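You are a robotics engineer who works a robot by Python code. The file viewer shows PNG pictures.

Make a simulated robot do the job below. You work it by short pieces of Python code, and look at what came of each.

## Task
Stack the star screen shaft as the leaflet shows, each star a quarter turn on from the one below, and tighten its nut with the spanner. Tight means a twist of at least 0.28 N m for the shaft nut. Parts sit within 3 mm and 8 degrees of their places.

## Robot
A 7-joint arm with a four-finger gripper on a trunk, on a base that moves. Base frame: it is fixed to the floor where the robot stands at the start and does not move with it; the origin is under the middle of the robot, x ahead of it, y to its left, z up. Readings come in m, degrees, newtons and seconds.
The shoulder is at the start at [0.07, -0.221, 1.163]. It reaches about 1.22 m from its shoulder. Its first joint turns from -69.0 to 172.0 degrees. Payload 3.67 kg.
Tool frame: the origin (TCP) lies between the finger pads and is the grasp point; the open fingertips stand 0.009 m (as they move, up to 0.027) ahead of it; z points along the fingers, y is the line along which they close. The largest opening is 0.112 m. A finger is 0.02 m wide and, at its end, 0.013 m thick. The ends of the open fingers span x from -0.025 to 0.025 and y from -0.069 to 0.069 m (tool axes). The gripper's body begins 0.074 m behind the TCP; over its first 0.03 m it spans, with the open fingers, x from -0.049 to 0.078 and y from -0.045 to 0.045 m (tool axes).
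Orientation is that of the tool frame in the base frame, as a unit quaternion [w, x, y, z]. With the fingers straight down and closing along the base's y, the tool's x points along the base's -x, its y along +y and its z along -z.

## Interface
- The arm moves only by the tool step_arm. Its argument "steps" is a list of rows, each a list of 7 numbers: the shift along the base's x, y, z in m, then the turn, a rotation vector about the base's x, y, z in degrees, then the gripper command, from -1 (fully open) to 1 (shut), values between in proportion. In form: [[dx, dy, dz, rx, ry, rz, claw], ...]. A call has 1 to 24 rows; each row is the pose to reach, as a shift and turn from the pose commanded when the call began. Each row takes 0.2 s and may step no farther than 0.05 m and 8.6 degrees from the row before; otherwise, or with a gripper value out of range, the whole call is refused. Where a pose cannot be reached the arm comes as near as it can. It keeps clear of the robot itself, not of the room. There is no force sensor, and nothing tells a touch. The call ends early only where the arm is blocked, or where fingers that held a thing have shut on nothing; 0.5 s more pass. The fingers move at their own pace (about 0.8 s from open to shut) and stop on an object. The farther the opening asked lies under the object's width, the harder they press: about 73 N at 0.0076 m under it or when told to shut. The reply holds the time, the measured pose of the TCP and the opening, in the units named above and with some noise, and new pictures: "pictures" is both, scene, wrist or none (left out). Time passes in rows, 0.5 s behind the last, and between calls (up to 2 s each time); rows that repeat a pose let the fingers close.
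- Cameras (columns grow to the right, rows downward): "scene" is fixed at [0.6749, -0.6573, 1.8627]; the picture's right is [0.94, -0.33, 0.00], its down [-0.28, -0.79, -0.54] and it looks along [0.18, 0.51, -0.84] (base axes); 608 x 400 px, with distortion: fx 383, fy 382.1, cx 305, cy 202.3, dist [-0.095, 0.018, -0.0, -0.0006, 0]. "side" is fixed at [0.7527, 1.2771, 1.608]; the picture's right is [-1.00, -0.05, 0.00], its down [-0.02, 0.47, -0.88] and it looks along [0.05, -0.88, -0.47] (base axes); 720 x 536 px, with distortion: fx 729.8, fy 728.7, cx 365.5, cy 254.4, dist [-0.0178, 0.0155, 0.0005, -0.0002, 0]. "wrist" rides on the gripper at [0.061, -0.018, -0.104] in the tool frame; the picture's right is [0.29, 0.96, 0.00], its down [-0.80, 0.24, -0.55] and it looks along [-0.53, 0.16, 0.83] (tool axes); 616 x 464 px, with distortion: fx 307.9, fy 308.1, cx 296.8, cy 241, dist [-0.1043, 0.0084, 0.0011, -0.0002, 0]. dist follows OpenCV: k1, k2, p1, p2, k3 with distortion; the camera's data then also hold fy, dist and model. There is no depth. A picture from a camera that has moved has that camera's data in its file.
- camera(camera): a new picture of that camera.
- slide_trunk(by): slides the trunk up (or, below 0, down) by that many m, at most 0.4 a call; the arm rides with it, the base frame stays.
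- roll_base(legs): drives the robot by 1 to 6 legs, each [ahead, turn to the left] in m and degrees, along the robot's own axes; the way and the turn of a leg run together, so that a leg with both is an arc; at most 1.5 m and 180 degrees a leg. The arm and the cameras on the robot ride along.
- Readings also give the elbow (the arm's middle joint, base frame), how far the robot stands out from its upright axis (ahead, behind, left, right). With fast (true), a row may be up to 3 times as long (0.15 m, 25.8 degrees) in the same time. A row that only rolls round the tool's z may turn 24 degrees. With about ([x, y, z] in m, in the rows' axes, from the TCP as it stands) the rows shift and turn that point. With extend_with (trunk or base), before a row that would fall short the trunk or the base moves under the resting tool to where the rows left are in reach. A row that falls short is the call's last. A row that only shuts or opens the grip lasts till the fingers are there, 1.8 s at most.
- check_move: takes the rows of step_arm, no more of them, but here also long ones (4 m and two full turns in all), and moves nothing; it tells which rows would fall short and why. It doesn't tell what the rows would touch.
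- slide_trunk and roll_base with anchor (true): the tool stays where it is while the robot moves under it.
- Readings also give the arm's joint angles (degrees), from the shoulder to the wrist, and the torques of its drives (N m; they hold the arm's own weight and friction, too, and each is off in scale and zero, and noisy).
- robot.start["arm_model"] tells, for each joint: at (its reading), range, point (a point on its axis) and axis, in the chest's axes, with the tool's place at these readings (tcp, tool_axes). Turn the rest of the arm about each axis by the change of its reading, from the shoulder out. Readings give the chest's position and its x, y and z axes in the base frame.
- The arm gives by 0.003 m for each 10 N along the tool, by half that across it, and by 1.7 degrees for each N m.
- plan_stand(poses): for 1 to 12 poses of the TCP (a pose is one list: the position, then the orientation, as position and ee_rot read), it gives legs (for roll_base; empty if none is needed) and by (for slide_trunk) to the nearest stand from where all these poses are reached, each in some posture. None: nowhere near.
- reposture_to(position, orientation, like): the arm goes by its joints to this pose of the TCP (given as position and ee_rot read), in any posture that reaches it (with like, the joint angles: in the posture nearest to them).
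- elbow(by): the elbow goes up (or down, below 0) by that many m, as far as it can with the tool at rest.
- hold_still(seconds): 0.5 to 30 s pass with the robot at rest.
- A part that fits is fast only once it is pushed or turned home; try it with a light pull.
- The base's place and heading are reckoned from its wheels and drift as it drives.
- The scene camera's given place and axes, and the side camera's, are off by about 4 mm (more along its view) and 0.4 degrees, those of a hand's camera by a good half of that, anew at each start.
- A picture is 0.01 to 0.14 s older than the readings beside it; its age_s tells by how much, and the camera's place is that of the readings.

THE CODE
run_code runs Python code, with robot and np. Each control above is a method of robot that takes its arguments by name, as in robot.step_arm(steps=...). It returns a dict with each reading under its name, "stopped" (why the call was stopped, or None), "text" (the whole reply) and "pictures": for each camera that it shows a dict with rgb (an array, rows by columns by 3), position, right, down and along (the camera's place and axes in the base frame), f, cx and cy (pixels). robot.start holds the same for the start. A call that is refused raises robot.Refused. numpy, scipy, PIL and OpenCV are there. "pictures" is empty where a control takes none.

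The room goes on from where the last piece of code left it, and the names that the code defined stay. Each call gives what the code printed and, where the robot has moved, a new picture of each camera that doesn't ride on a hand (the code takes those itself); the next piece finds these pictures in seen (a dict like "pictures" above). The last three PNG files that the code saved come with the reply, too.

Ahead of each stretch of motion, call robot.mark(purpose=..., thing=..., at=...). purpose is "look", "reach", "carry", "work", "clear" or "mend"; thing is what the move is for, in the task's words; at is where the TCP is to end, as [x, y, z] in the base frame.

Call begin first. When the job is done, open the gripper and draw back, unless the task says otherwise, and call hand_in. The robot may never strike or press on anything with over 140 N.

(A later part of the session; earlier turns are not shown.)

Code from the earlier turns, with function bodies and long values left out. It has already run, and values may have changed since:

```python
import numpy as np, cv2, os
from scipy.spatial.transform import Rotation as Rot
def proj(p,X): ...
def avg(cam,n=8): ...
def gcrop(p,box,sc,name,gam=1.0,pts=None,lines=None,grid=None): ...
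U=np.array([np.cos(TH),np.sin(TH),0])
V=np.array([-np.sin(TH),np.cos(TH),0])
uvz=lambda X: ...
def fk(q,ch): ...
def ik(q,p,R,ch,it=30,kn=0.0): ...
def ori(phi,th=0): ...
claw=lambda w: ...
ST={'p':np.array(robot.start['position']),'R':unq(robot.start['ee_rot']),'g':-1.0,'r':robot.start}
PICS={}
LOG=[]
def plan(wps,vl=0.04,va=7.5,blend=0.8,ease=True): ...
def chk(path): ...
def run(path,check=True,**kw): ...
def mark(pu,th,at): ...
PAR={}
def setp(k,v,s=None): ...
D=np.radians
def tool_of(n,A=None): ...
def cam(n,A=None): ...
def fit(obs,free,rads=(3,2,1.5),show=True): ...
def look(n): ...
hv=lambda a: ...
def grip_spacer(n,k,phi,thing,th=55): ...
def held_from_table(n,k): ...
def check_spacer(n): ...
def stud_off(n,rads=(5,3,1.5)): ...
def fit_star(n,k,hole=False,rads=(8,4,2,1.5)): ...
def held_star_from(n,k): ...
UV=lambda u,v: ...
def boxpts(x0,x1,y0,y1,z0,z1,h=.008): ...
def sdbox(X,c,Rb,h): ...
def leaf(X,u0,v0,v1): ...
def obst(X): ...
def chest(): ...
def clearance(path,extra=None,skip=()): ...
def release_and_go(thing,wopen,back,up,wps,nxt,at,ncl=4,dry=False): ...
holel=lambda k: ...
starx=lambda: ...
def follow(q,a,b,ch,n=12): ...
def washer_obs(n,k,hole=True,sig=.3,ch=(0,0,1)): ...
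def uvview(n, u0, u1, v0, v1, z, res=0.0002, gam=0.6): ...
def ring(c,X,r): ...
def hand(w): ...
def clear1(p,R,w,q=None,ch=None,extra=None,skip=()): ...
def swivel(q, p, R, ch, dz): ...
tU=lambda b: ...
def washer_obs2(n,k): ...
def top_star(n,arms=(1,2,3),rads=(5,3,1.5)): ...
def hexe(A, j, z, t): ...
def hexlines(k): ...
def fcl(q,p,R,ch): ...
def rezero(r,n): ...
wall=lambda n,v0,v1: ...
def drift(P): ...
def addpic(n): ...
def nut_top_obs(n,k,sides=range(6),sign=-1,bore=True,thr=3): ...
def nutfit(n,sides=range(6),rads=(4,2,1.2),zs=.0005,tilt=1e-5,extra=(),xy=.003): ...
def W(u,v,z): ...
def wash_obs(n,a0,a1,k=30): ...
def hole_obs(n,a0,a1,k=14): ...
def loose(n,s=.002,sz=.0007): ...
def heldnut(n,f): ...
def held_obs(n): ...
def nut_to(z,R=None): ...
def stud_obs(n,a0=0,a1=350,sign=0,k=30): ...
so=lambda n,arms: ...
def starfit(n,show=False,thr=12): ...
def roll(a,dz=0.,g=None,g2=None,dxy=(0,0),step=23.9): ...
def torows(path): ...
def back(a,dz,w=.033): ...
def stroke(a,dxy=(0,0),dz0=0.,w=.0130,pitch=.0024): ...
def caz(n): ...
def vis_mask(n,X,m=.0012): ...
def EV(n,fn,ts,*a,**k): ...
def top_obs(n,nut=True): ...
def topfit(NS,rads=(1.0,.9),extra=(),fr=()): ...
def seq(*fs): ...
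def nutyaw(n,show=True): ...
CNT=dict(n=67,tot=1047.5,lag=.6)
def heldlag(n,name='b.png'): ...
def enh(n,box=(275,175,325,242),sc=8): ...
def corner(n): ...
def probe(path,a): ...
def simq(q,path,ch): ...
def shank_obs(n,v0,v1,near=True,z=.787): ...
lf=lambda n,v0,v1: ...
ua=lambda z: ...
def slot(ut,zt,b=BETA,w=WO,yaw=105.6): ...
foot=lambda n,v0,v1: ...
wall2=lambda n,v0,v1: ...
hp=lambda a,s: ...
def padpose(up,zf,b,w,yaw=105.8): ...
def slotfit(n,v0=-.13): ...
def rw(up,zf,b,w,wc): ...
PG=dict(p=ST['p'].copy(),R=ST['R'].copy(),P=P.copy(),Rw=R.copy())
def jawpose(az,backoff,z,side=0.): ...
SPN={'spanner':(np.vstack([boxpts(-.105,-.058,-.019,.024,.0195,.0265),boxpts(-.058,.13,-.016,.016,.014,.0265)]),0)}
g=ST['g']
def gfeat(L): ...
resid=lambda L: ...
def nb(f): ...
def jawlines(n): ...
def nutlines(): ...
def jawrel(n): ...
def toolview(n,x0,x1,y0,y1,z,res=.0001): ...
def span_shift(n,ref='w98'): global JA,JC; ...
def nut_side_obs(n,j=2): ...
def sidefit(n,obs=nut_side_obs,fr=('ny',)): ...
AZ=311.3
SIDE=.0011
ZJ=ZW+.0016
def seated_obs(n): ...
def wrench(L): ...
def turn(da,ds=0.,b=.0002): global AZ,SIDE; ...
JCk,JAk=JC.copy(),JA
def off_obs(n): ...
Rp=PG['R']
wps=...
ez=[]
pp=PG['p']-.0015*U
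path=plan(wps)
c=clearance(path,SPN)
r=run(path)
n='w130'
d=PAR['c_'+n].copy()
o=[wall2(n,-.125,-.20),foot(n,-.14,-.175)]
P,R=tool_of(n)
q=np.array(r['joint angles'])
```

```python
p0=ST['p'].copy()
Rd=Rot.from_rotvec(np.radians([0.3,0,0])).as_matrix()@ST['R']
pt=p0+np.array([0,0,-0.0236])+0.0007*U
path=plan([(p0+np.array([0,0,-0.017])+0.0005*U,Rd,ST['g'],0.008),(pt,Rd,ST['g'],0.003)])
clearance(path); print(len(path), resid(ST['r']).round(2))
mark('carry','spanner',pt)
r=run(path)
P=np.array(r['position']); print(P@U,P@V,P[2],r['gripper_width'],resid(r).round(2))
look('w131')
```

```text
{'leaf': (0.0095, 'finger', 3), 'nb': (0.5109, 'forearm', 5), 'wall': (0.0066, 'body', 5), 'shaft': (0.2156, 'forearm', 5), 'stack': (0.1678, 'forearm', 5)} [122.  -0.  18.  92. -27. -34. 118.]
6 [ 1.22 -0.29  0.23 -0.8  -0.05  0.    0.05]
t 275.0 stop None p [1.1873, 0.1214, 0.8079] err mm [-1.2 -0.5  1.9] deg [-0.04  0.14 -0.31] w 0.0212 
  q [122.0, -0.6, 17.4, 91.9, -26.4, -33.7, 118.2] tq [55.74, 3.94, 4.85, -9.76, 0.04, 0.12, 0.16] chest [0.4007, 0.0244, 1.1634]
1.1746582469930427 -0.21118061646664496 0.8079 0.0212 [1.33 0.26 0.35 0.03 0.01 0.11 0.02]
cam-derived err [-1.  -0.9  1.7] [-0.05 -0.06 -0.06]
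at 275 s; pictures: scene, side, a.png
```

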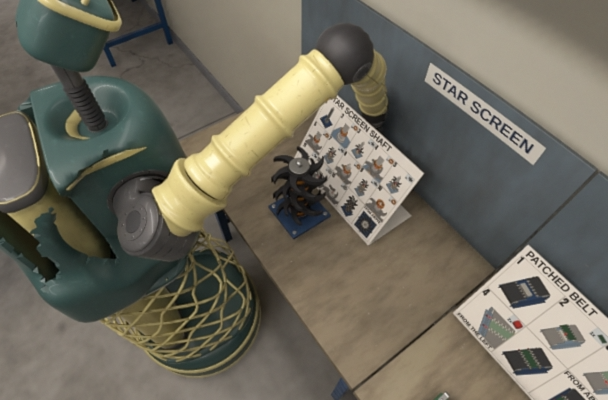

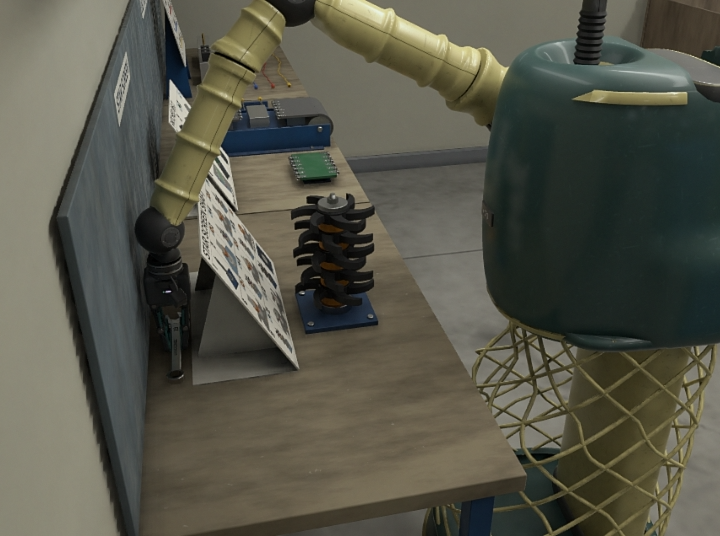

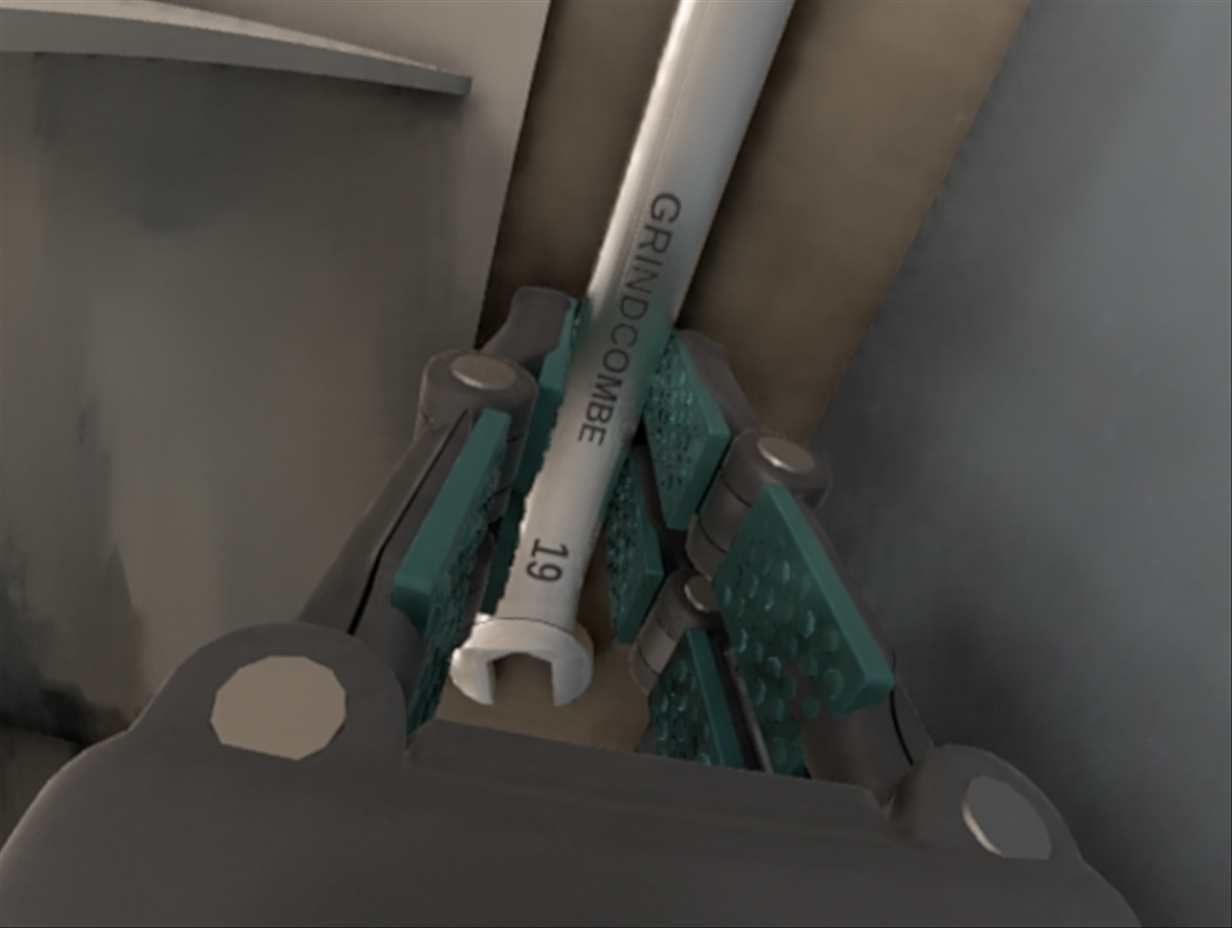

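```python
print(W(0,0,0),W(1,0,0),W(0,1,0), ST['p']@U, ST['p']@V)
go=claw(0.031)
p0=ST['p'].copy(); R0=ST['R'].copy()
u0,v0=p0@U,p0@V
sv=dict(ST); ST['g']=go
up=plan([(p0+[0,0,0.025],R0,go,0.012),(W(1.167,-.21,.89),R0,go,0.03),(W(1.166,-.209,1.10),R0,go,0.04),(W(1.15,-.209,1.135),R0,go,0.04),(W(1.03,-.2,1.15),R0,-1.0,0.04)])
ST['g']=sv['g']
path=[(p0,R0,go)]+up
for p,R_,g_ in path: print(np.round([p@U,p@V,p[2],g_],3))
clearance(path); print(chk(path))
q=np.array(ST['r']['joint angles']); ch=chest()
```

```text
[0. 0. 0.] [0.9611 0.2761 0.    ] [-0.2761  0.9611  0.    ] 1.1759125020188625 -0.21104017985833531
[ 1.176 -0.211  0.806  0.446]
[ 1.176 -0.211  0.81   0.446]
[ 1.176 -0.211  0.82   0.446]
[ 1.175 -0.211  0.837  0.446]
[ 1.171 -0.21   0.863  0.446]
[ 1.168 -0.21   0.896  0.446]
[ 1.167 -0.21   0.934  0.446]
[ 1.167 -0.21   0.974  0.446]
[ 1.166 -0.209  1.013  0.446]
[ 1.166 -0.209  1.053  0.446]
[ 1.164 -0.209  1.092  0.446]
[ 1.149 -0.209  1.125  0.376]
[ 1.116 -0.206  1.139  0.042]
[ 1.077 -0.204  1.144 -0.433]
[ 1.043 -0.201  1.148 -0.846]
[ 1.03 -0.2   1.15 -1.  ]
{'leaf': (0.0002, 'finger', 1), 'nb': (0.5117, 'forearm', 0), 'wall': (0.0066, 'body', 0), 'shaft': (0.1467, 'finger', 15), 'stack': (0.1237, 'finger', 15)} [158.   8.  25. 111. -20. -53. 119.]
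every row is in reach
at 275 s; pictures: scene, side
```

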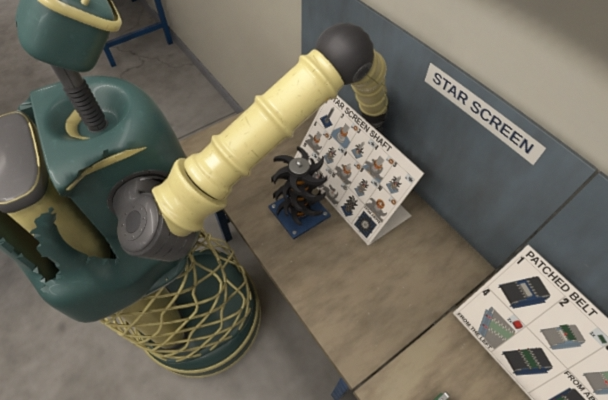

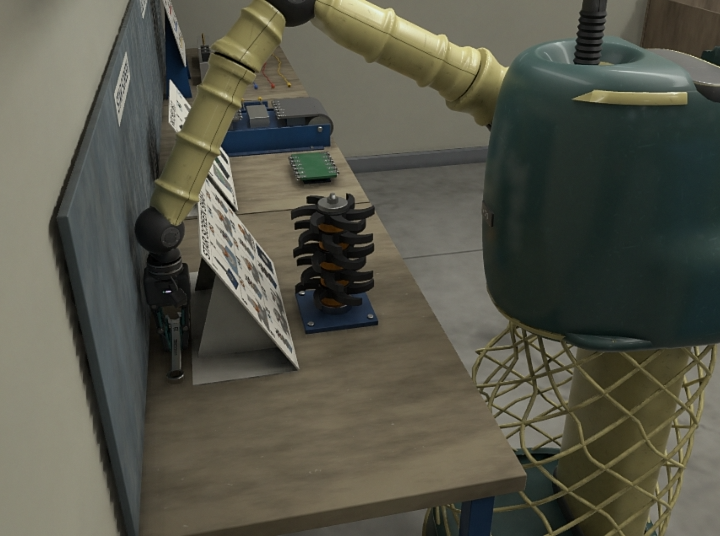

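```python
go=claw(0.028)
p1=p0+0.0012*U
sv=dict(ST); ST['g']=go; ST['p']=p1
up=plan([(p1+[0,0,0.025],R0,go,0.012),(W(1.167,-.21,.89),R0,go,0.03),(W(1.166,-.209,1.085),R0,go,0.04),(W(1.15,-.209,1.112),R0,go,0.04),(W(1.03,-.2,1.12),R0,-1.0,0.04)])
ST['g']=sv['g']; ST['p']=sv['p']
path=[(p1,R0,go)]+up
clearance(path); clearance(path[4:]); print(chk(path))
q=np.array(ST['r']['joint angles']); ch=chest()
for p,R_,g_ in path:
    q,_=ik(q,p,R_,ch); print(np.round([p@U,p@V,p[2],g_],3), fk(q,ch)[2][3].round(3))
print([ (L['clock'],L['elbow'][2]) for L in LOG[-8:]])
```

```text
{'leaf': (0.0029, 'finger', 1), 'nb': (0.5115, 'forearm', 0), 'wall': (0.0054, 'body', 0), 'shaft': (0.1298, 'finger', 15), 'stack': (0.0956, 'finger', 15)} [156.   7.  25. 112. -21. -50. 120.]
{'leaf': (0.0138, 'body', 3), 'nb': (0.5243, 'forearm', 0), 'wall': (0.0102, 'body', 0), 'shaft': (0.1298, 'finger', 11), 'stack': (0.0956, 'finger', 11)} [156.   7.  25. 112. -21. -50. 120.]
every row is in reach
[ 1.177 -0.211  0.806  0.5  ] [ 0.962 -0.072  1.406]
[ 1.177 -0.211  0.81   0.5  ] [ 0.961 -0.072  1.408]
[ 1.177 -0.211  0.819  0.5  ] [ 0.958 -0.075  1.415]
[ 1.176 -0.211  0.834  0.5  ] [ 0.953 -0.079  1.426]
[ 1.172 -0.211  0.859  0.5  ] [ 0.943 -0.085  1.443]
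[ 1.168 -0.21   0.889  0.5  ] [ 0.931 -0.092  1.463]
[ 1.167 -0.21   0.924  0.5  ] [ 0.917 -0.102  1.484]
[ 1.167 -0.21   0.963  0.5  ] [ 0.902 -0.111  1.504]
[ 1.166 -0.209  1.001  0.5  ] [ 0.888 -0.121  1.522]
[ 1.166 -0.209  1.039  0.5  ] [ 0.873 -0.13   1.538]
[ 1.163 -0.209  1.077  0.5  ] [ 0.858 -0.138  1.553]
[ 1.146 -0.208  1.105  0.397] [ 0.838 -0.148  1.57 ]
[ 1.112 -0.206  1.115  0.03 ] [ 0.814 -0.158  1.589]
[ 1.074 -0.203  1.117 -0.446] [ 0.79  -0.168  1.605]
[ 1.042 -0.201  1.119 -0.851] [ 0.769 -0.175  1.618]
[ 1.03 -0.2   1.12 -1.  ] [ 0.761 -0.178  1.622]
[(265.1, 1.6529), (265.8, 1.6527), (266.3, 1.653), (266.8, 1.6523), (267.4, 1.6518), (268.7, 1.652), (273.5, 1.4226), (275.0, 1.4094)]
at 275 s; pictures: scene, side
```

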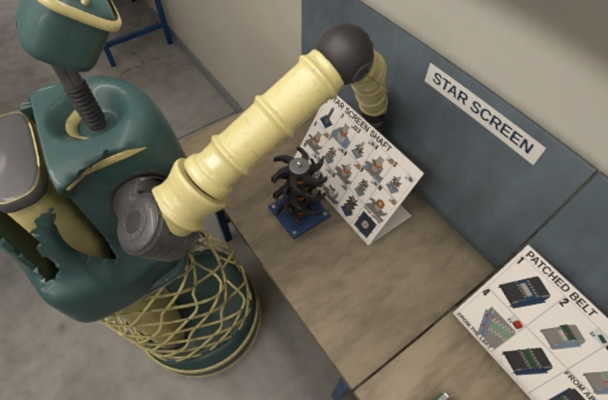

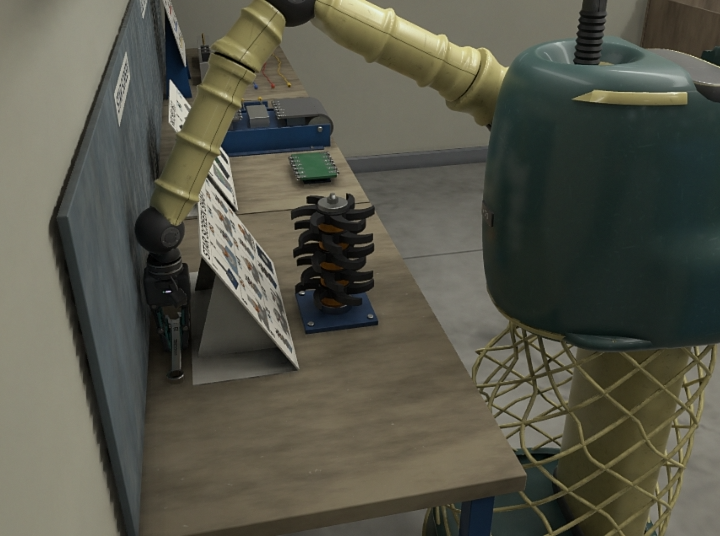

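```python
pe=W(1.06,-.21,1.16)
mark('clear','spanner',pe)
r=run([(p1,R0,go)])
print(resid(r).round(2))
look('w132')
```

```text
t 276.3 stop None p [1.1891, 0.1211, 0.8069] err mm [-0.5 -1.1  0.9] deg [-0.13  0.21 -0.31] w 0.0277 
  q [121.8, -0.6, 17.4, 91.6, -26.3, -34.1, 118.1] tq [51.24, 3.47, 3.78, -9.55, 0.05, 0.06, 0.04] chest [0.4004, 0.0242, 1.1634]
[-3.27 -0.2  -0.73  0.26  0.02  0.06 -0.1 ]
cam-derived err [-1.8 -1.3  1.8] [-0.23  0.14 -0.16]
at 276 s; pictures: scene, side, a.png
```

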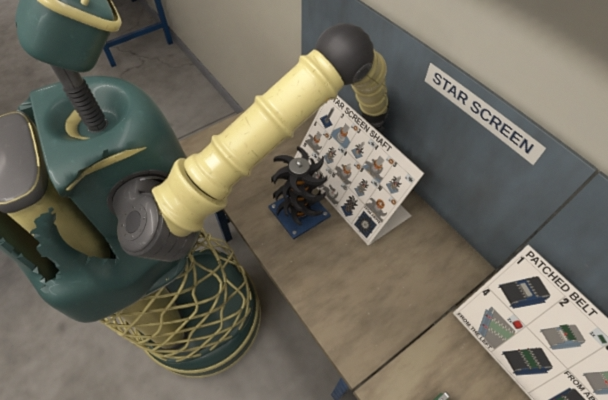

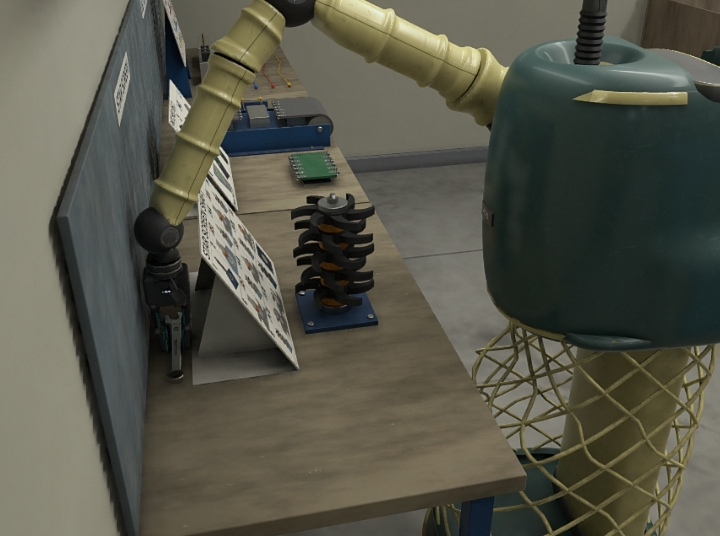

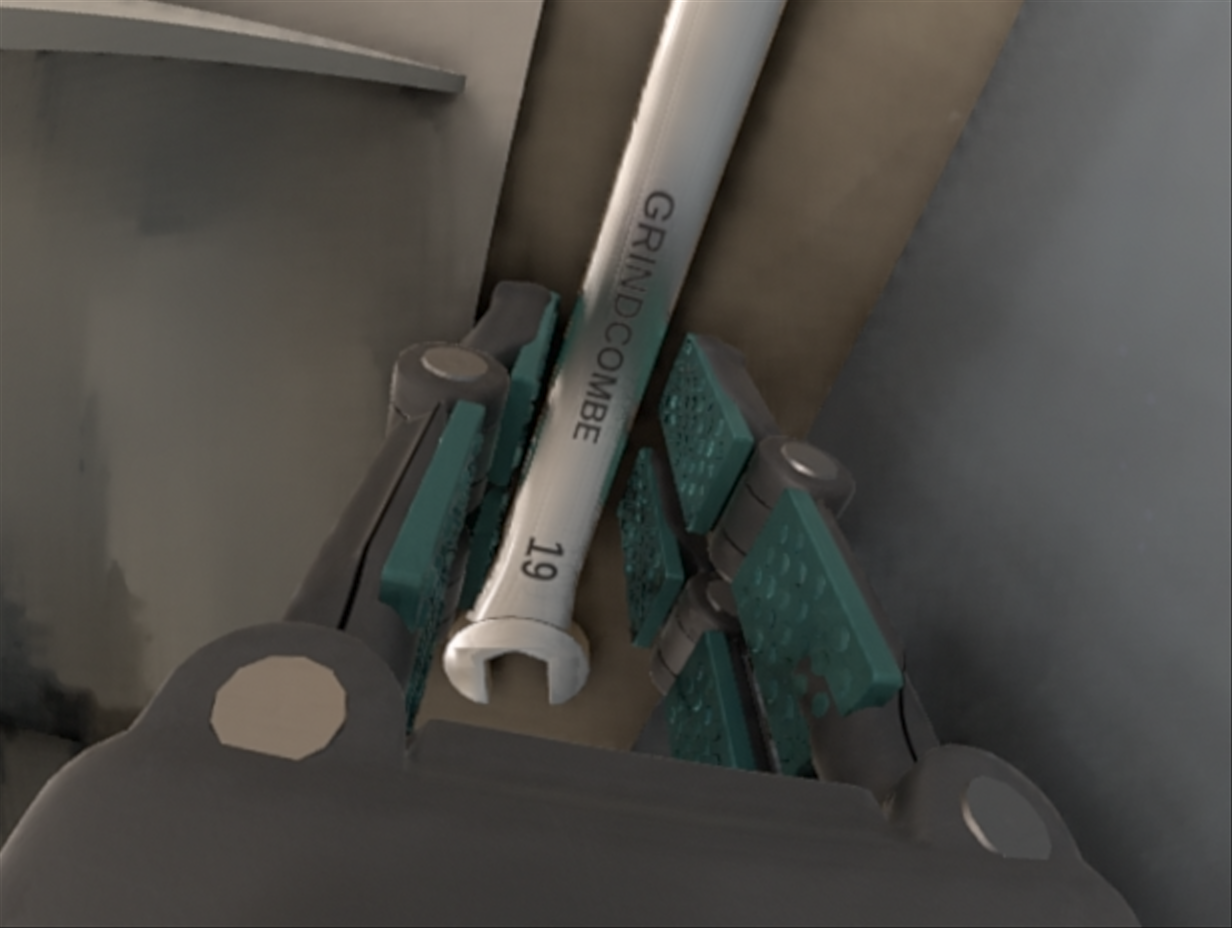

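```python
path=plan([(p1+[0,0,0.025]-0.001*U,R0,go,0.012),(W(1.168,-.21,.89),R0,go,0.03),(W(1.166,-.209,1.10),R0,go,0.04),(W(1.145,-.209,1.135),R0,go,0.04),(pe,R0,-1.0,0.03)])
clearance(path[3:])
r=run(path)
print(r['elbow'],resid(r).round(2))
look('w133')
```

```text
{'leaf': (0.0148, 'body', 2), 'nb': (0.5256, 'forearm', 0), 'wall': (0.0109, 'body', 0), 'shaft': (0.174, 'finger', 11), 'stack': (0.1432, 'finger', 11)} [156.   8.  25. 106. -20. -56. 118.]
t 279.9 stop None p [1.0748, 0.0891, 1.1589] err mm [-2.  -1.8 -1.1] deg [-0.1   0.05 -0.22] w 0.1123 
  q [155.9, 8.2, 25.0, 106.7, -20.8, -55.4, 118.3] tq [38.08, 2.63, 4.82, -15.33, 0.12, -0.12, 0.1] chest [0.4011, 0.0225, 1.1639]
[0.7618, -0.1913, 1.6233] [ 0.26 -0.16 -0.44 -0.85  0.09 -0.13 -0.04]
cam-derived err [-1.9 -1.9 -0.5] [-0.11 -0.1  -0.1 ]
at 280 s; pictures: scene, side, a.png
```

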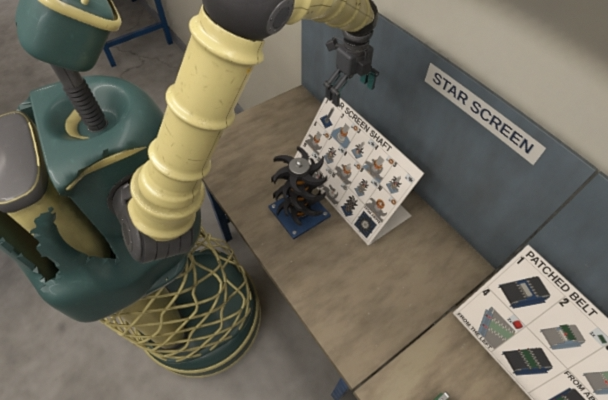

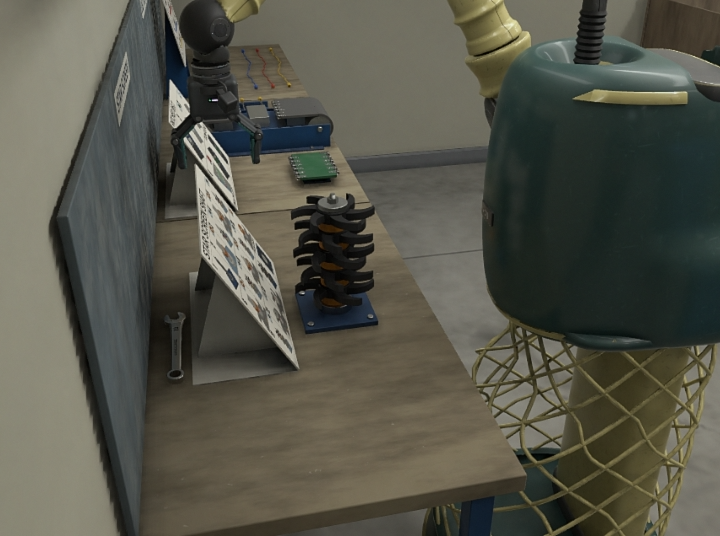

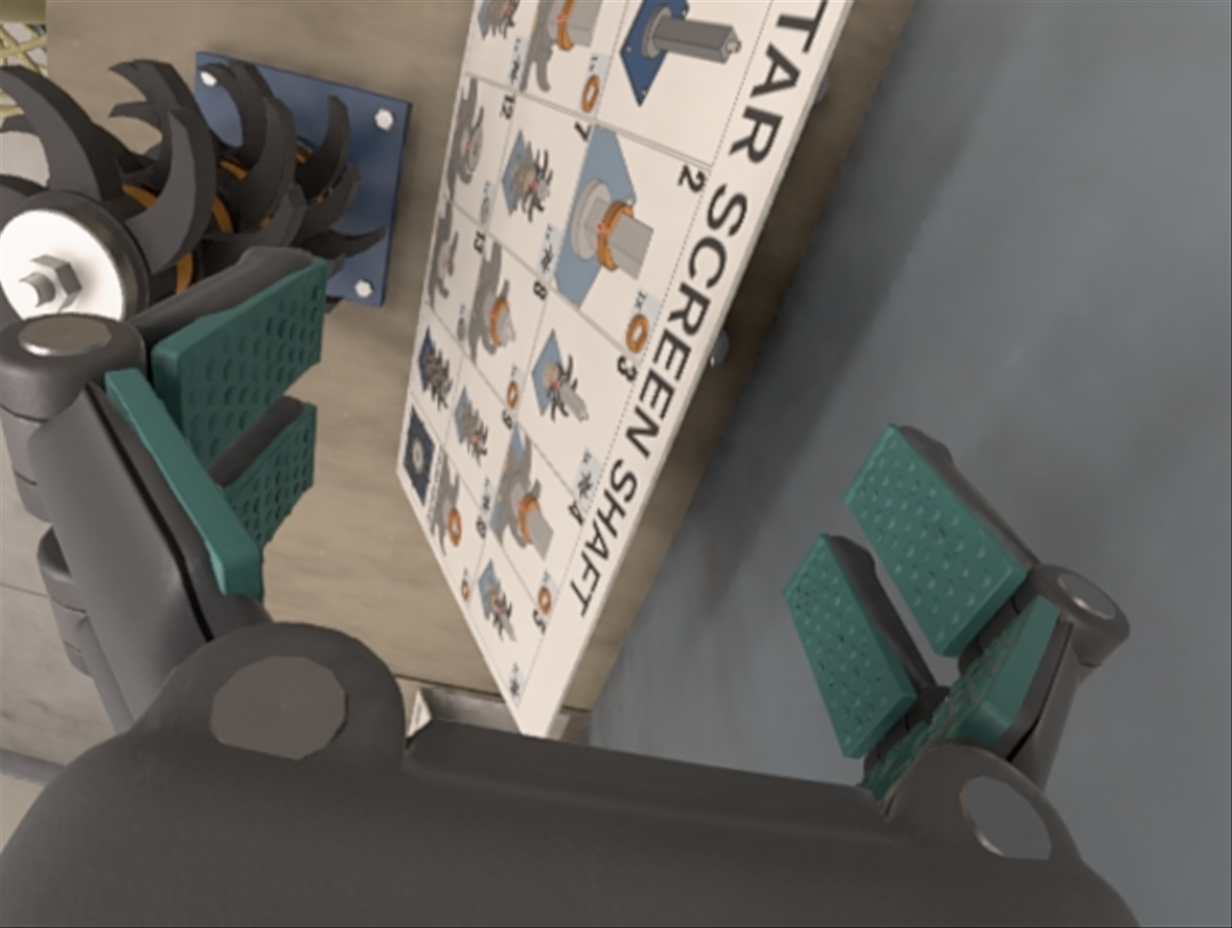

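```python
from PIL import Image
def av(cam,n=6): return np.mean([robot.camera(camera=cam)['pictures'][cam]['rgb'].astype(float) for _ in range(n)],0)
sN=av('side'); s0=robot.start['pictures']['side']['rgb'].astype(float) if 'side' in robot.start['pictures'] else sN
cN=av('scene'); c0=robot.start['pictures']['scene']['rgb'].astype(float)
gm=lambda a:(255*(np.clip(a,0,255)/255)**0.7).astype(np.uint8)
Image.fromarray(np.hstack([gm(s0[120:520,110:530]),gm(sN[120:520,110:530])])).resize((1680,800),Image.LANCZOS).save('f1.png')
Image.fromarray(gm(sN[180:345,275:395])).resize((840,1155),Image.LANCZOS).save('f2.png')
Image.fromarray(np.hstack([c0,cN]).astype(np.uint8)).save('f3.png')
```

```text
at 280 s; pictures: f1.png, f2.png, f3.png
```

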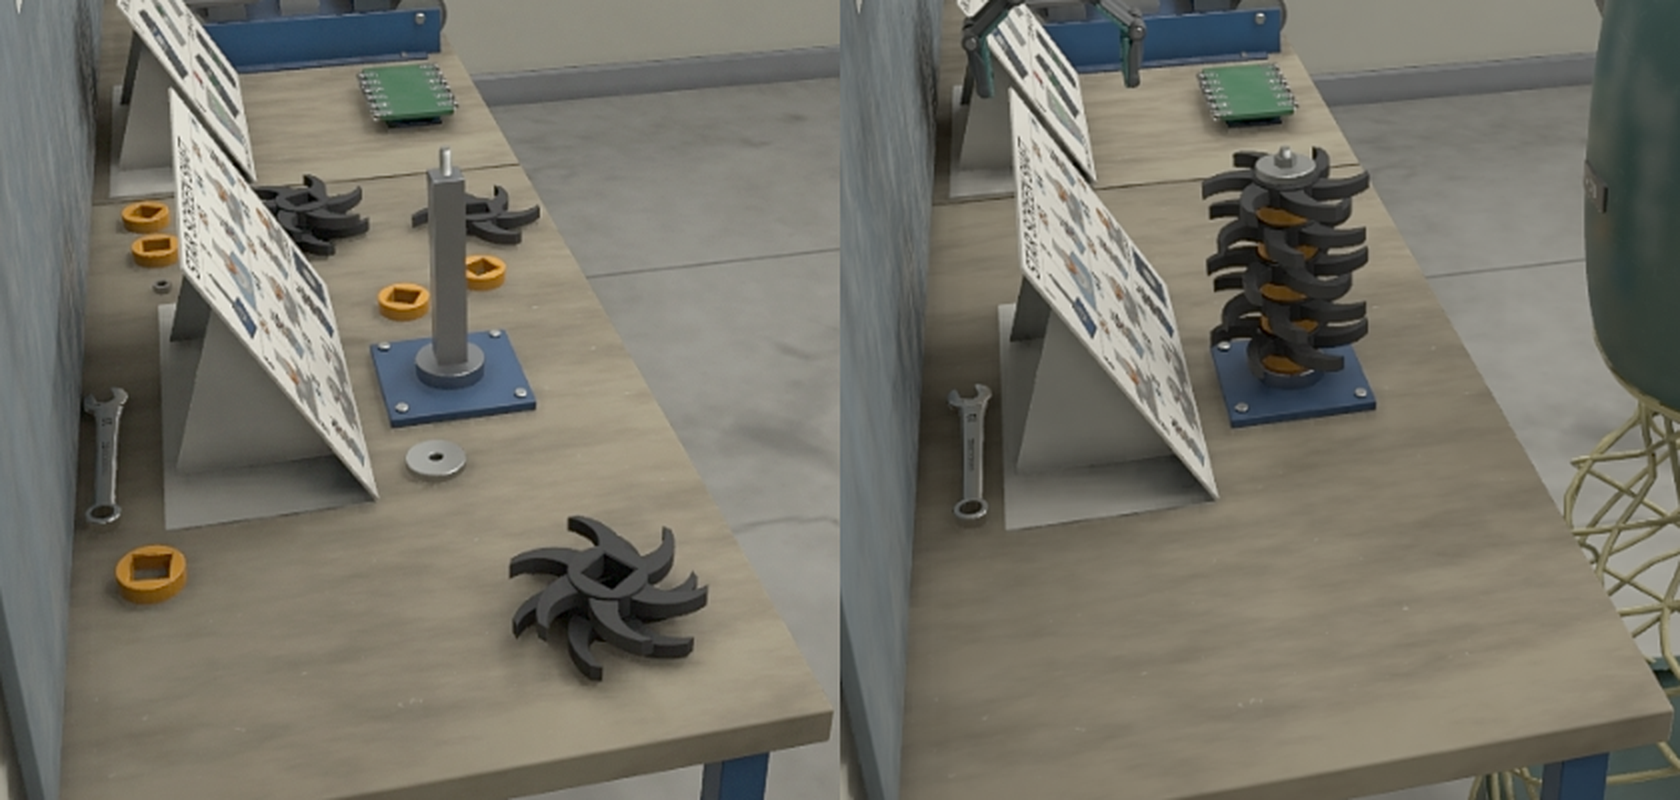

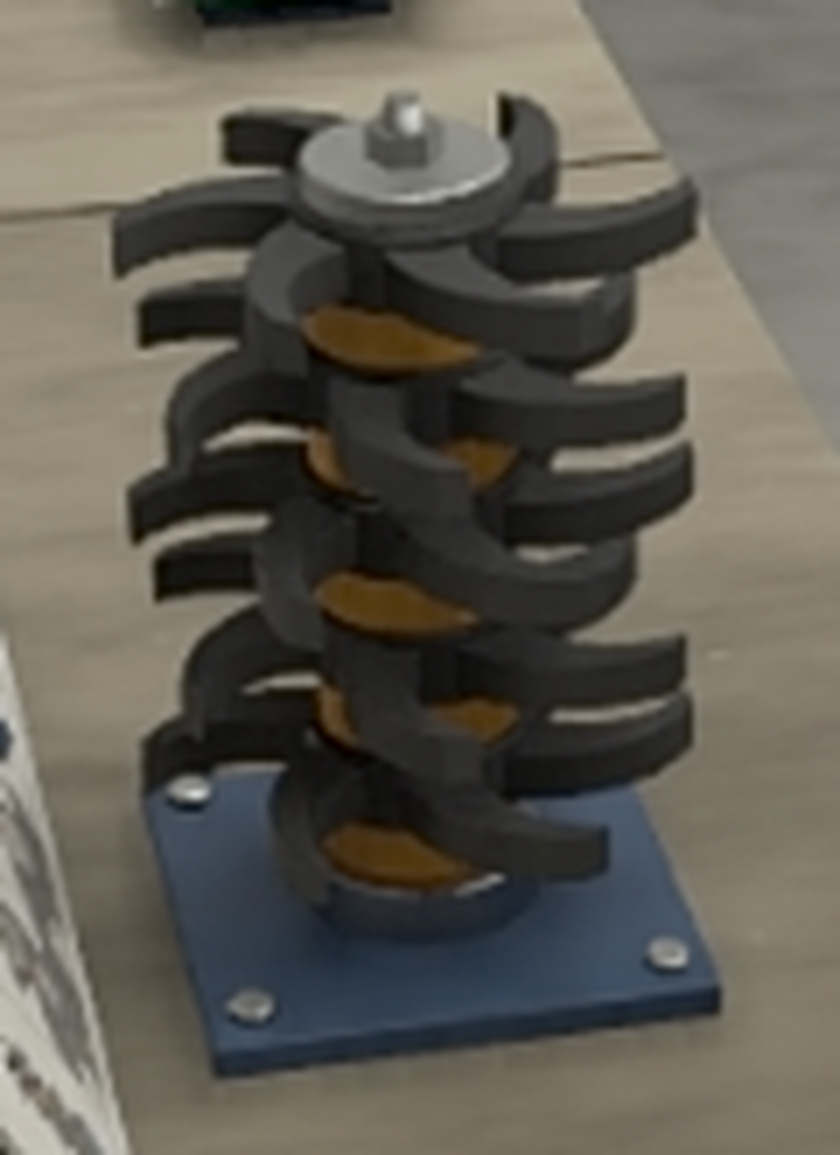

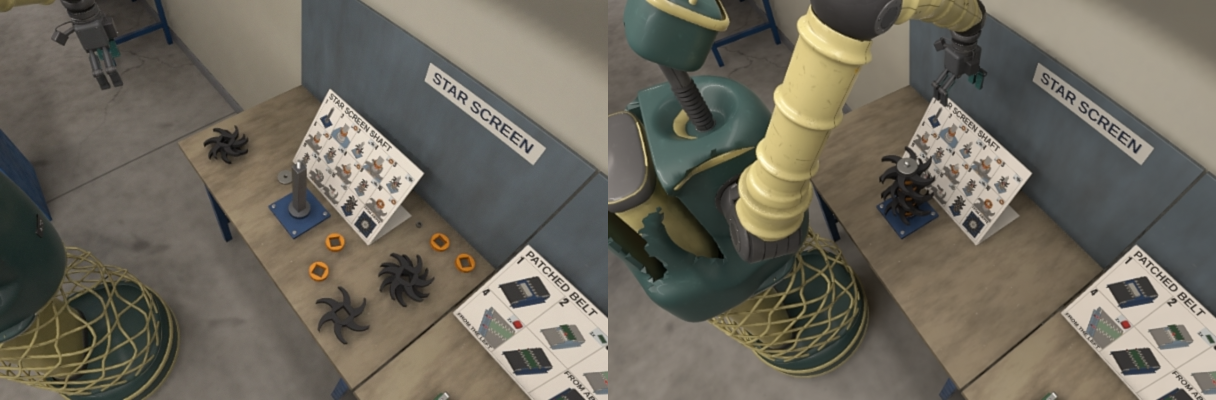

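Request:
hand_in()

```text
Handed in.
```

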